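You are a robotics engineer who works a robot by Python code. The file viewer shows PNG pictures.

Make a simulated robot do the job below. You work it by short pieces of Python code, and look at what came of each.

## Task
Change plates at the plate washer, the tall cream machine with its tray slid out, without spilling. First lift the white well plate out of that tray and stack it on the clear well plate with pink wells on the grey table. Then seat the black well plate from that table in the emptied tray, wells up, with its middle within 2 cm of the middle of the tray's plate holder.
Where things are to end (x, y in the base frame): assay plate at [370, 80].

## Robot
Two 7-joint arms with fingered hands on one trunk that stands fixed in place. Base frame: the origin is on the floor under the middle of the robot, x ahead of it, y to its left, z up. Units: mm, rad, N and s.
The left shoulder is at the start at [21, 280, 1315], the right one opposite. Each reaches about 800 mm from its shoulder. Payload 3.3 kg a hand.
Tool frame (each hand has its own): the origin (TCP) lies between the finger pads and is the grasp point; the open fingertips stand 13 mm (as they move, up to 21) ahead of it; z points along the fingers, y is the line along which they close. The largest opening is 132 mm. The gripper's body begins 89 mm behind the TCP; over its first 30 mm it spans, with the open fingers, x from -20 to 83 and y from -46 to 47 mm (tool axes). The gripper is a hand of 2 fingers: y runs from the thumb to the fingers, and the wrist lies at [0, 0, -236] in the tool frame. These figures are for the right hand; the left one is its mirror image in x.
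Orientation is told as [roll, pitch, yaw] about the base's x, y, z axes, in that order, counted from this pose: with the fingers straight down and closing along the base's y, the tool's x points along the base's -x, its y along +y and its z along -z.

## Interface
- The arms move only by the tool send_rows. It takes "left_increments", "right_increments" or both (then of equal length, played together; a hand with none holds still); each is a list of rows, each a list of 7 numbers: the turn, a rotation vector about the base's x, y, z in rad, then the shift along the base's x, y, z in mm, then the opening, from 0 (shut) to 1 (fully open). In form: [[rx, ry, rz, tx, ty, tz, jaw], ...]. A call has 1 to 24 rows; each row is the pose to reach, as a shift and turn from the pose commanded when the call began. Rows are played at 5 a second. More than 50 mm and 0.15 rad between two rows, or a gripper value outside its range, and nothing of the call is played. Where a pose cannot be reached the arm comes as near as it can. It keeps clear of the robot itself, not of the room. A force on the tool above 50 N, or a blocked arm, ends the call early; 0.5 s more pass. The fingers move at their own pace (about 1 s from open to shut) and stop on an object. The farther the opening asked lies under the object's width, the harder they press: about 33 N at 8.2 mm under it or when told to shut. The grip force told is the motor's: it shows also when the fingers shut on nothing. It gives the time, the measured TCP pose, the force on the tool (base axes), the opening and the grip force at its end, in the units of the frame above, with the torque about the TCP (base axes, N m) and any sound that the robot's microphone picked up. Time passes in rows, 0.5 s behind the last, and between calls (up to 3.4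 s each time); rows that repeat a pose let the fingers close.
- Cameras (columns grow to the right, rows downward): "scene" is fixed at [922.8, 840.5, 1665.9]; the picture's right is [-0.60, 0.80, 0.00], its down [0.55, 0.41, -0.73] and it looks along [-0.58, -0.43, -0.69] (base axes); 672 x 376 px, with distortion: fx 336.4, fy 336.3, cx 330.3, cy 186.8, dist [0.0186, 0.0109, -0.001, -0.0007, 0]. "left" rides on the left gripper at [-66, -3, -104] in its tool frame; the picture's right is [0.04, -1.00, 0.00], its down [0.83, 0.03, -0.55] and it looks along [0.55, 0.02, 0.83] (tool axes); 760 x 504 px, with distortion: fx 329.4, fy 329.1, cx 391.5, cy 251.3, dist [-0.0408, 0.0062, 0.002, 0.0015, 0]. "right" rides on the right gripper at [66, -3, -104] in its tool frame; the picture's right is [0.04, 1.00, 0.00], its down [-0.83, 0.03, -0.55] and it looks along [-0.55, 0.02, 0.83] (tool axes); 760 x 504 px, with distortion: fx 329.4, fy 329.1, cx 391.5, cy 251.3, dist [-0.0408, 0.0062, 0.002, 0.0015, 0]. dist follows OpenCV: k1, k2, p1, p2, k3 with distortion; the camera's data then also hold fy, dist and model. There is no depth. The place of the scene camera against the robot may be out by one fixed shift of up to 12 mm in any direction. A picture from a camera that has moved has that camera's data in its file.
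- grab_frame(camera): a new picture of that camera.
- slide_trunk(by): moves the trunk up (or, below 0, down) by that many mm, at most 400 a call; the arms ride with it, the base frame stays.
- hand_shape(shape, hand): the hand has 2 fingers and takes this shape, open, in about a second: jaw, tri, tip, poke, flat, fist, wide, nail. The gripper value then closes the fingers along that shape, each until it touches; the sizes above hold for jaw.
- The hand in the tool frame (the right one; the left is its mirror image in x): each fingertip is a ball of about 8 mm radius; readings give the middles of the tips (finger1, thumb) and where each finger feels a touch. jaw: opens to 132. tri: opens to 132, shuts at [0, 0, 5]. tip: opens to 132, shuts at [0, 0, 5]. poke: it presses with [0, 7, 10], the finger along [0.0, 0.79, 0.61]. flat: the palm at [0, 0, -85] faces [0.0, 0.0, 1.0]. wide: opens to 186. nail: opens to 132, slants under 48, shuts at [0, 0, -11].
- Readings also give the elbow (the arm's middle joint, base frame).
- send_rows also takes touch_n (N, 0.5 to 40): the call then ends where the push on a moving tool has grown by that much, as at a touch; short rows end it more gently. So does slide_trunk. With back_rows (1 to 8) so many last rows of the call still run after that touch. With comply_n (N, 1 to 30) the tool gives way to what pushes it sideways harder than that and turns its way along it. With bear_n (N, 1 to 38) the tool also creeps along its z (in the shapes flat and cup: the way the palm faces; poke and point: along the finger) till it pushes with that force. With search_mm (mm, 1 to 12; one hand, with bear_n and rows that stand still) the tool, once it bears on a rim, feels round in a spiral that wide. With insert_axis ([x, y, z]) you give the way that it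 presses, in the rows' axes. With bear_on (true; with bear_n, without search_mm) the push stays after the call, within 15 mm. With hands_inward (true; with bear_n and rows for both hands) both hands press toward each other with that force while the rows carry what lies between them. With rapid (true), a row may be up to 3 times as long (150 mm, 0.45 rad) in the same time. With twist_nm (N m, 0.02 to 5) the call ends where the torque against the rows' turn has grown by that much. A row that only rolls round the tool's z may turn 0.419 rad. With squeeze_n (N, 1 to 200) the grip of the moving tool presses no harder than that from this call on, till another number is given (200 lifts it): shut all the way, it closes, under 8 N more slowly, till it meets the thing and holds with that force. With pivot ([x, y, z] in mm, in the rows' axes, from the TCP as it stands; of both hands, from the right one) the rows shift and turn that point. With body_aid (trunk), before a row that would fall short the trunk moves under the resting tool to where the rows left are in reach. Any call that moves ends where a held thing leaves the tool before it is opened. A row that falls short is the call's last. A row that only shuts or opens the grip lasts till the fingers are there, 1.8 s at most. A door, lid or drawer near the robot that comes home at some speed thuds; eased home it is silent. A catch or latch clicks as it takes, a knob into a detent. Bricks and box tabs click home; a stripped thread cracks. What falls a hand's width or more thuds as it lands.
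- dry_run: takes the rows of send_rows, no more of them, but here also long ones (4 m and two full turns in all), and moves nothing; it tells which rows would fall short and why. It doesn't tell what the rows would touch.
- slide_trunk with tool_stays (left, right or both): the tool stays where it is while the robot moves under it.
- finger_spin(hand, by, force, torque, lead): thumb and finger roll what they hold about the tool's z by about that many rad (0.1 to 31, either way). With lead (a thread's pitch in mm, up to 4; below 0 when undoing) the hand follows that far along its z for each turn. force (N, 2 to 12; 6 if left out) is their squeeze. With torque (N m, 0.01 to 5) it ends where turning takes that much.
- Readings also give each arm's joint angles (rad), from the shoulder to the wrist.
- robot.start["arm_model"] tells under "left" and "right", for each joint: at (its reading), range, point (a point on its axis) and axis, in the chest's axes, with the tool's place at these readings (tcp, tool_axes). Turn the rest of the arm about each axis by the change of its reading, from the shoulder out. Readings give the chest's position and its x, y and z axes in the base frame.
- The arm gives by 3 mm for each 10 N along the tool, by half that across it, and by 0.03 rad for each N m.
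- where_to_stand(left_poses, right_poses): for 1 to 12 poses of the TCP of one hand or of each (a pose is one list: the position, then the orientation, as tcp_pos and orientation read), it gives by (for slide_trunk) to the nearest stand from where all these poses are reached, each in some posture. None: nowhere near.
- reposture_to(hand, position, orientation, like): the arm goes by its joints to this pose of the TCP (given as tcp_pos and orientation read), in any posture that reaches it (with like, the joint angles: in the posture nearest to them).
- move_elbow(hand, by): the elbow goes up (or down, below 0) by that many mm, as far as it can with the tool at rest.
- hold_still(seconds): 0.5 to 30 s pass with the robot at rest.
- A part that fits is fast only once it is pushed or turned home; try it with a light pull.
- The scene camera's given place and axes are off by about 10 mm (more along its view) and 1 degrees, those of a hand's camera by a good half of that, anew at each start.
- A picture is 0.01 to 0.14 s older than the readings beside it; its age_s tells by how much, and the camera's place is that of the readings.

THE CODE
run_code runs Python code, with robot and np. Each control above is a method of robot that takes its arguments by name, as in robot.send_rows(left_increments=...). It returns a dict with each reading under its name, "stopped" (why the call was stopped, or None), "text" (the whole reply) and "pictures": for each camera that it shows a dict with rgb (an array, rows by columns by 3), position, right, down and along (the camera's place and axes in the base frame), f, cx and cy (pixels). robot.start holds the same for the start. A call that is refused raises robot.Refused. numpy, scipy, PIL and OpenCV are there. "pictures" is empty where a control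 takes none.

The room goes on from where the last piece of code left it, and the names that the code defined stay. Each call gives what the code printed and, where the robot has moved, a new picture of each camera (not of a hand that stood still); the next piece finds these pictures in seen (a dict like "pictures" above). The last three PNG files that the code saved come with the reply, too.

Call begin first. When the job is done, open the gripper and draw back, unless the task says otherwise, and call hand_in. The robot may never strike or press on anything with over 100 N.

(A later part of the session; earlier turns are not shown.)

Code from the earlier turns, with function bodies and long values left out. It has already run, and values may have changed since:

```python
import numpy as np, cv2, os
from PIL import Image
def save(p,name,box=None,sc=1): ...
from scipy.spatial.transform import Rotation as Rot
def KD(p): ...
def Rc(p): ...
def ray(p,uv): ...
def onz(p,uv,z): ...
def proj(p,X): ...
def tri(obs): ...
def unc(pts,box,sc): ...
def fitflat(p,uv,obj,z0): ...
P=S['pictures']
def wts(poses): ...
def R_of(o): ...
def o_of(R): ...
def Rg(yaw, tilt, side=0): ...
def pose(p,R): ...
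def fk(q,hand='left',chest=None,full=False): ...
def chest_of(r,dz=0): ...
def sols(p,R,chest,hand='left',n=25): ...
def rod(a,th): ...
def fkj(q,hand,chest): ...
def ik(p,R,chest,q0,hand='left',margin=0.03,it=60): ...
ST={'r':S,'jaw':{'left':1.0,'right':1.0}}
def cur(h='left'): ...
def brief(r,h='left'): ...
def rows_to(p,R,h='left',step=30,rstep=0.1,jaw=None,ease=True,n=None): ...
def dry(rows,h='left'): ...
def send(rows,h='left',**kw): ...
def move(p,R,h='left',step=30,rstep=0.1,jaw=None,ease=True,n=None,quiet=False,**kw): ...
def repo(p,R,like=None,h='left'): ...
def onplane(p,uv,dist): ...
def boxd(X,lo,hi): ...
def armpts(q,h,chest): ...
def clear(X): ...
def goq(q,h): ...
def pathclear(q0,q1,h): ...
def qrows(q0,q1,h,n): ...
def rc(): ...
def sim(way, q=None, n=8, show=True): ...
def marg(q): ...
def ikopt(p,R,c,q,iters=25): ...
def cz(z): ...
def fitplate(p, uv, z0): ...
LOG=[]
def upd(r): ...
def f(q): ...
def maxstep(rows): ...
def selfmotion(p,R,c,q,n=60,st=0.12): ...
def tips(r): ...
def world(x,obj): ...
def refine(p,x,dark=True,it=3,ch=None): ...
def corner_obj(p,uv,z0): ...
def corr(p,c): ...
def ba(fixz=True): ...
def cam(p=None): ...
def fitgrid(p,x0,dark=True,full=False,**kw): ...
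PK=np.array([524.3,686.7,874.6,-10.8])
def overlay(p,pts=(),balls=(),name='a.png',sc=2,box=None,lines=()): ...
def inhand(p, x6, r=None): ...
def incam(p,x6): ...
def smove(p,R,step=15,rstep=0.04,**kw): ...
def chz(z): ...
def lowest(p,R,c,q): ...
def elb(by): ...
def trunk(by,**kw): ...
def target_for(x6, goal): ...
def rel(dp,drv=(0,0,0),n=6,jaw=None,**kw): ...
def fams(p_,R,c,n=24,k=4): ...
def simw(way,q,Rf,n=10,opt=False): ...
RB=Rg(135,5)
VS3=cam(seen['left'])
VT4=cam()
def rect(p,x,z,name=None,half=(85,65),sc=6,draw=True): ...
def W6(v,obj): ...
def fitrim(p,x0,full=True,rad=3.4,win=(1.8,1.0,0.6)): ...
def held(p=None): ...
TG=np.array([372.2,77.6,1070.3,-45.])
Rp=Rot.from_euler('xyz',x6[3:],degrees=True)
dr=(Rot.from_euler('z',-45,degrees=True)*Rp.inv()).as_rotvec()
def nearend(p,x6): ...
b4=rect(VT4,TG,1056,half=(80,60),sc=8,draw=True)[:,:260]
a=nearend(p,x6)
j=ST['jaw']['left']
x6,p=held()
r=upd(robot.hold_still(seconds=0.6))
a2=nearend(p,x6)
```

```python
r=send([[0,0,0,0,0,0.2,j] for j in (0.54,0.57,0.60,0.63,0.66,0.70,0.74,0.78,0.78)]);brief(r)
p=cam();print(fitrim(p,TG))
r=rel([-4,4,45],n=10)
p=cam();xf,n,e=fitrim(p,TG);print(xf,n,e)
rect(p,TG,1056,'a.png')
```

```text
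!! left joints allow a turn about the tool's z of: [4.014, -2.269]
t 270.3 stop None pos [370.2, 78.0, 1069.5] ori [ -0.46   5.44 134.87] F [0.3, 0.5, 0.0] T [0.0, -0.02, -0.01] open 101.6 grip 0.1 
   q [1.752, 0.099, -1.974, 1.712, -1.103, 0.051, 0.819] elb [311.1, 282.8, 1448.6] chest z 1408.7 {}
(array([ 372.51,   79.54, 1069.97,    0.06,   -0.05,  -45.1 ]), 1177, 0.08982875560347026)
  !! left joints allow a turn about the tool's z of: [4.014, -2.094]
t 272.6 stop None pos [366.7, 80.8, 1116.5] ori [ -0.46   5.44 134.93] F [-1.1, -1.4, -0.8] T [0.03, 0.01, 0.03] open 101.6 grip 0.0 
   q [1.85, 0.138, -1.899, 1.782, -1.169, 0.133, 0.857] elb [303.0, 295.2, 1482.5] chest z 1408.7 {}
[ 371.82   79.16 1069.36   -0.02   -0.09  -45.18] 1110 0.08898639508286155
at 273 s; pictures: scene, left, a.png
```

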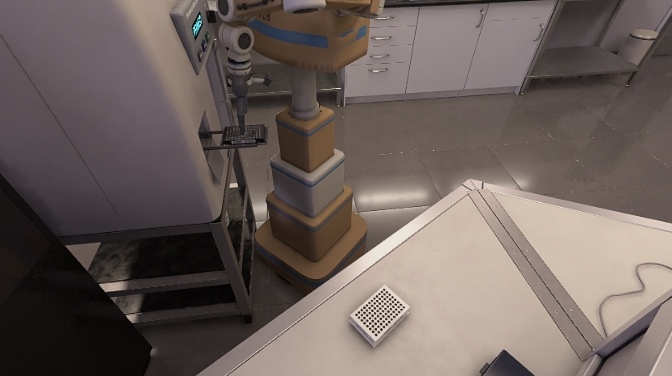

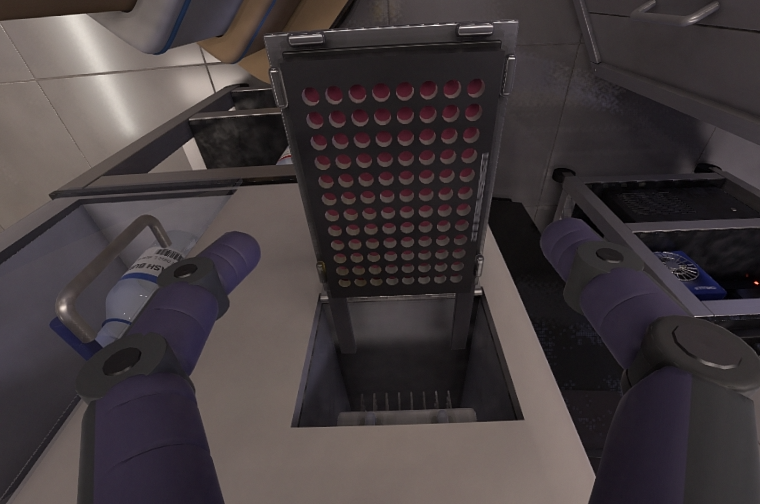

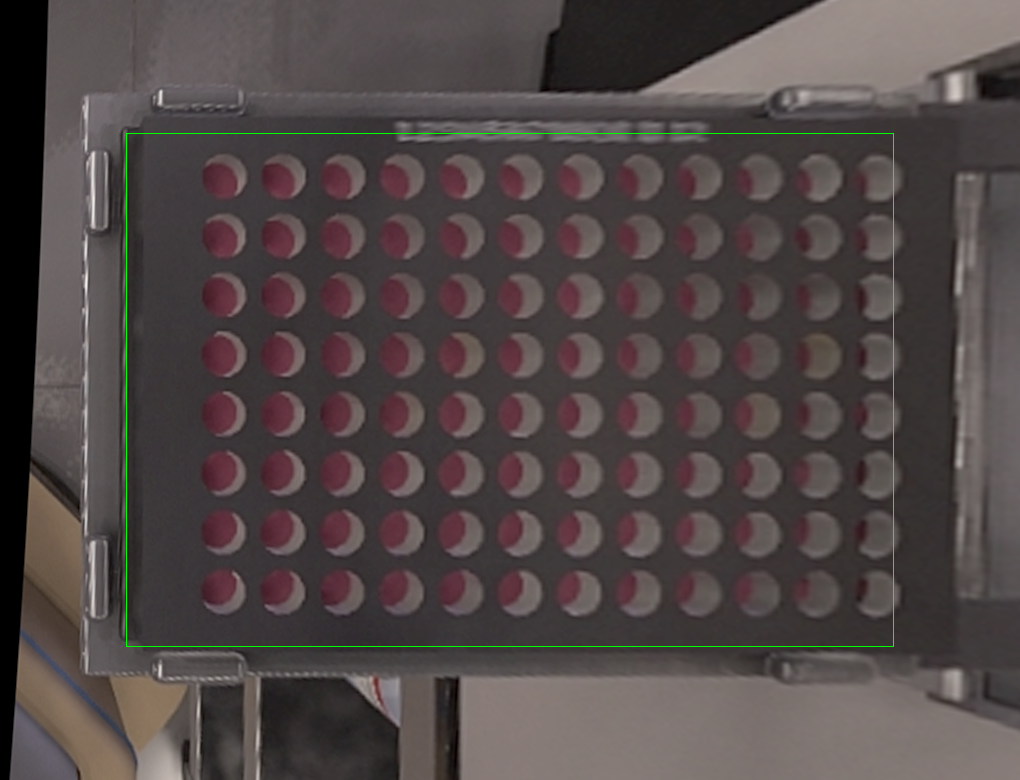

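```python
r=smove([350,170,1135],RB,step=20)
r=send([[0,0,0,0,0,0,1.0]]*3)
r=smove([380,400,1130],RB,step=28)
pf=cam();save(pf,'b.png',sc=1.6)
s_=robot.grab_frame(camera='scene')['pictures']['scene']
A_=Image.fromarray(s_['rgb']);B_=Image.fromarray(P['scene']['rgb'])
W=Image.new('RGB',(1500,1000))
for i,im in enumerate((B_,A_)):
    W.paste(im.crop((165,0,285,165)).resize((720,990),Image.LANCZOS),(i*750,0))
W.save('a.png')
rect(VS3,PK,PK[2],'c.png',half=(110,90),sc=4)
print([l for t in LOG for l in t.split('\n') if 'leant' in l or 'sound' in l or 'thud' in l or 'click' in l])
```

```text
!! left joints allow a turn about the tool's z of: [3.84, -2.269]
t 274.6 stop None pos [350.1, 169.9, 1134.0] ori [  0.06   5.04 134.76] F [0.0, 0.4, 0.3] T [0.01, 0.0, 0.02] open 101.6 grip 0.1 
   q [1.93, 0.445, -1.922, 2.046, -1.189, 0.138, 0.801] elb [279.5, 382.6, 1492.1] chest z 1406.3 {}
  !! left joints allow a turn about the tool's z of: [3.84, -2.269]
  !! left joints allow a turn about the tool's z of: [2.967, -2.967]
t 279.1 stop None pos [379.7, 401.3, 1131.0] ori [  0.06   5.04 134.76] F [0.5, 0.0, -0.6] T [-0.01, 0.01, 0.03] open 130.6 grip 0.2 
   q [2.037, 1.014, -2.147, 1.801, -1.258, 0.199, -0.03] elb [184.7, 514.9, 1472.4] chest z 1407.1 {}
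[]
at 279 s; pictures: scene, left, b.png, a.png, c.png
```

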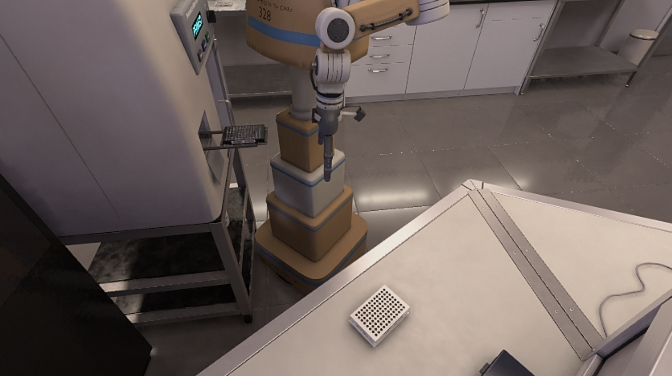

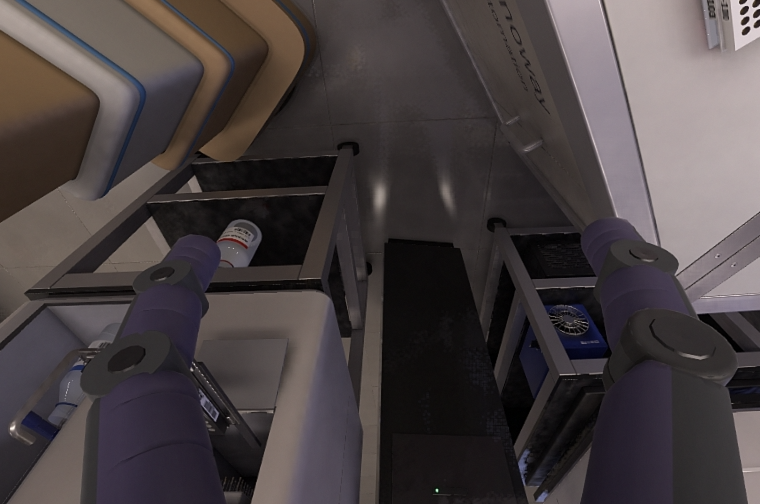

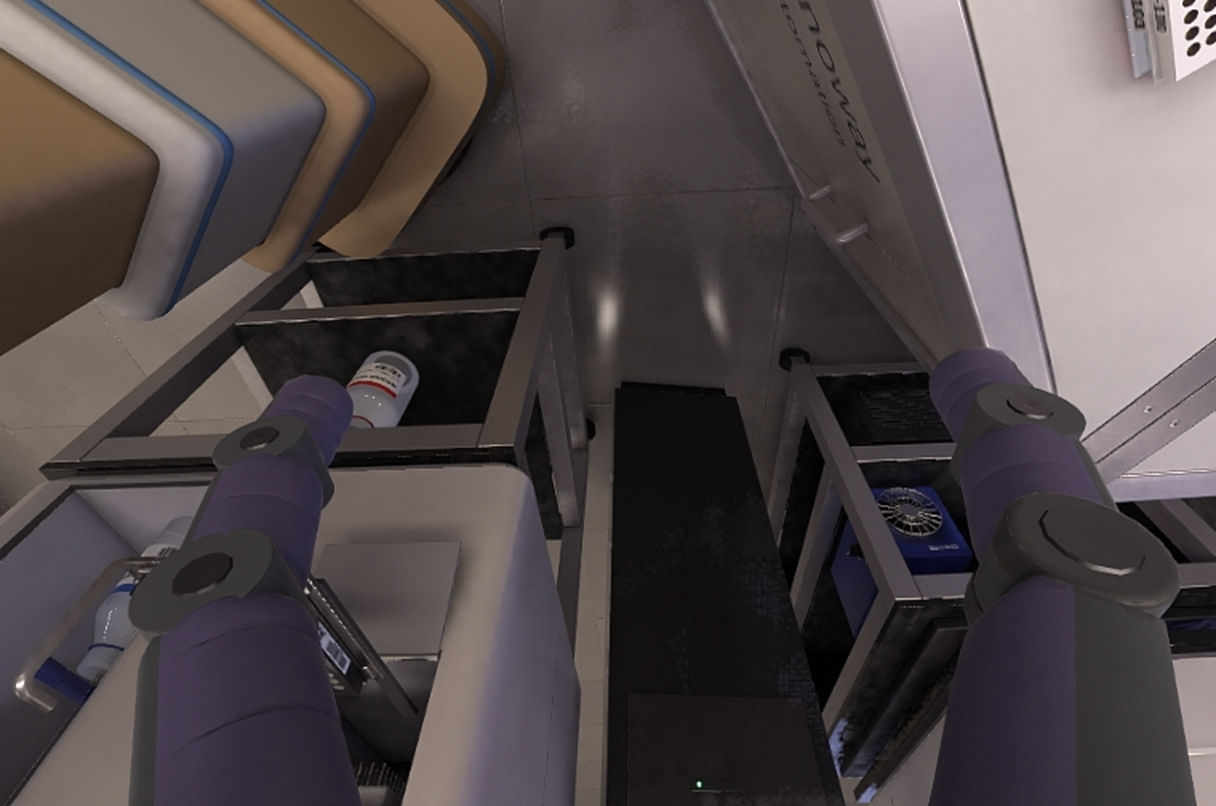

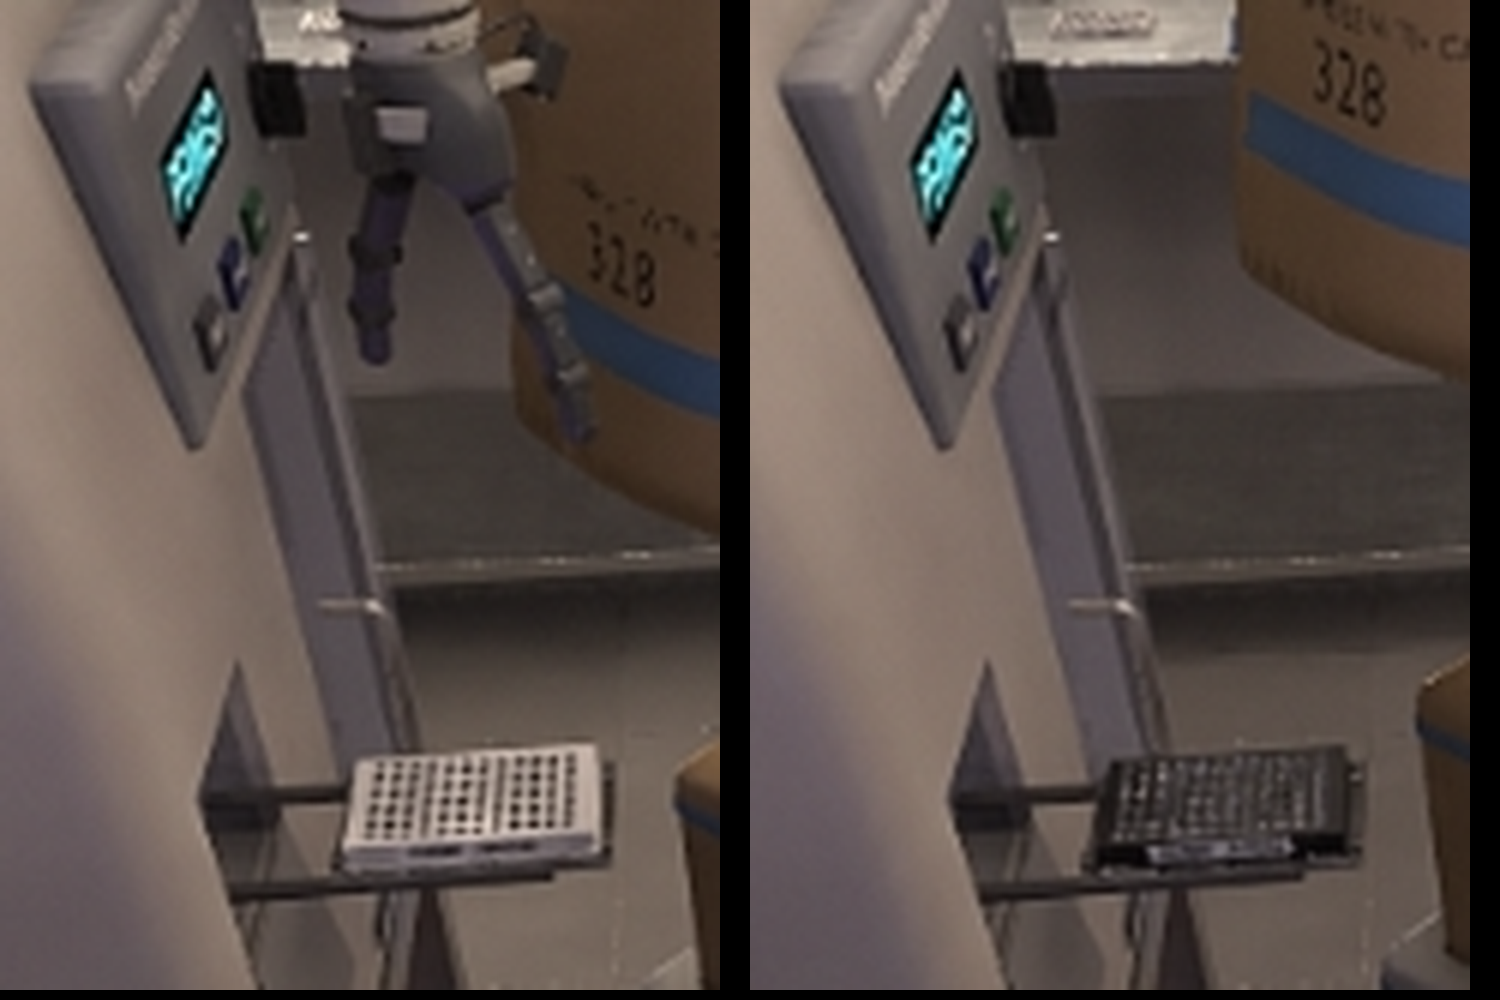

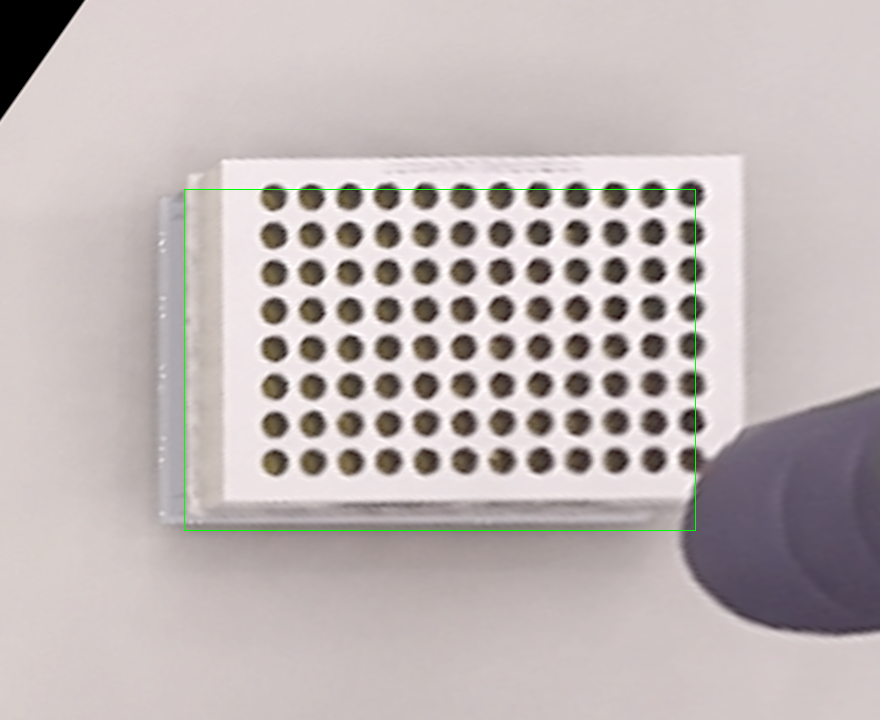

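Request:
hand_in()

```text
Handed in.
```

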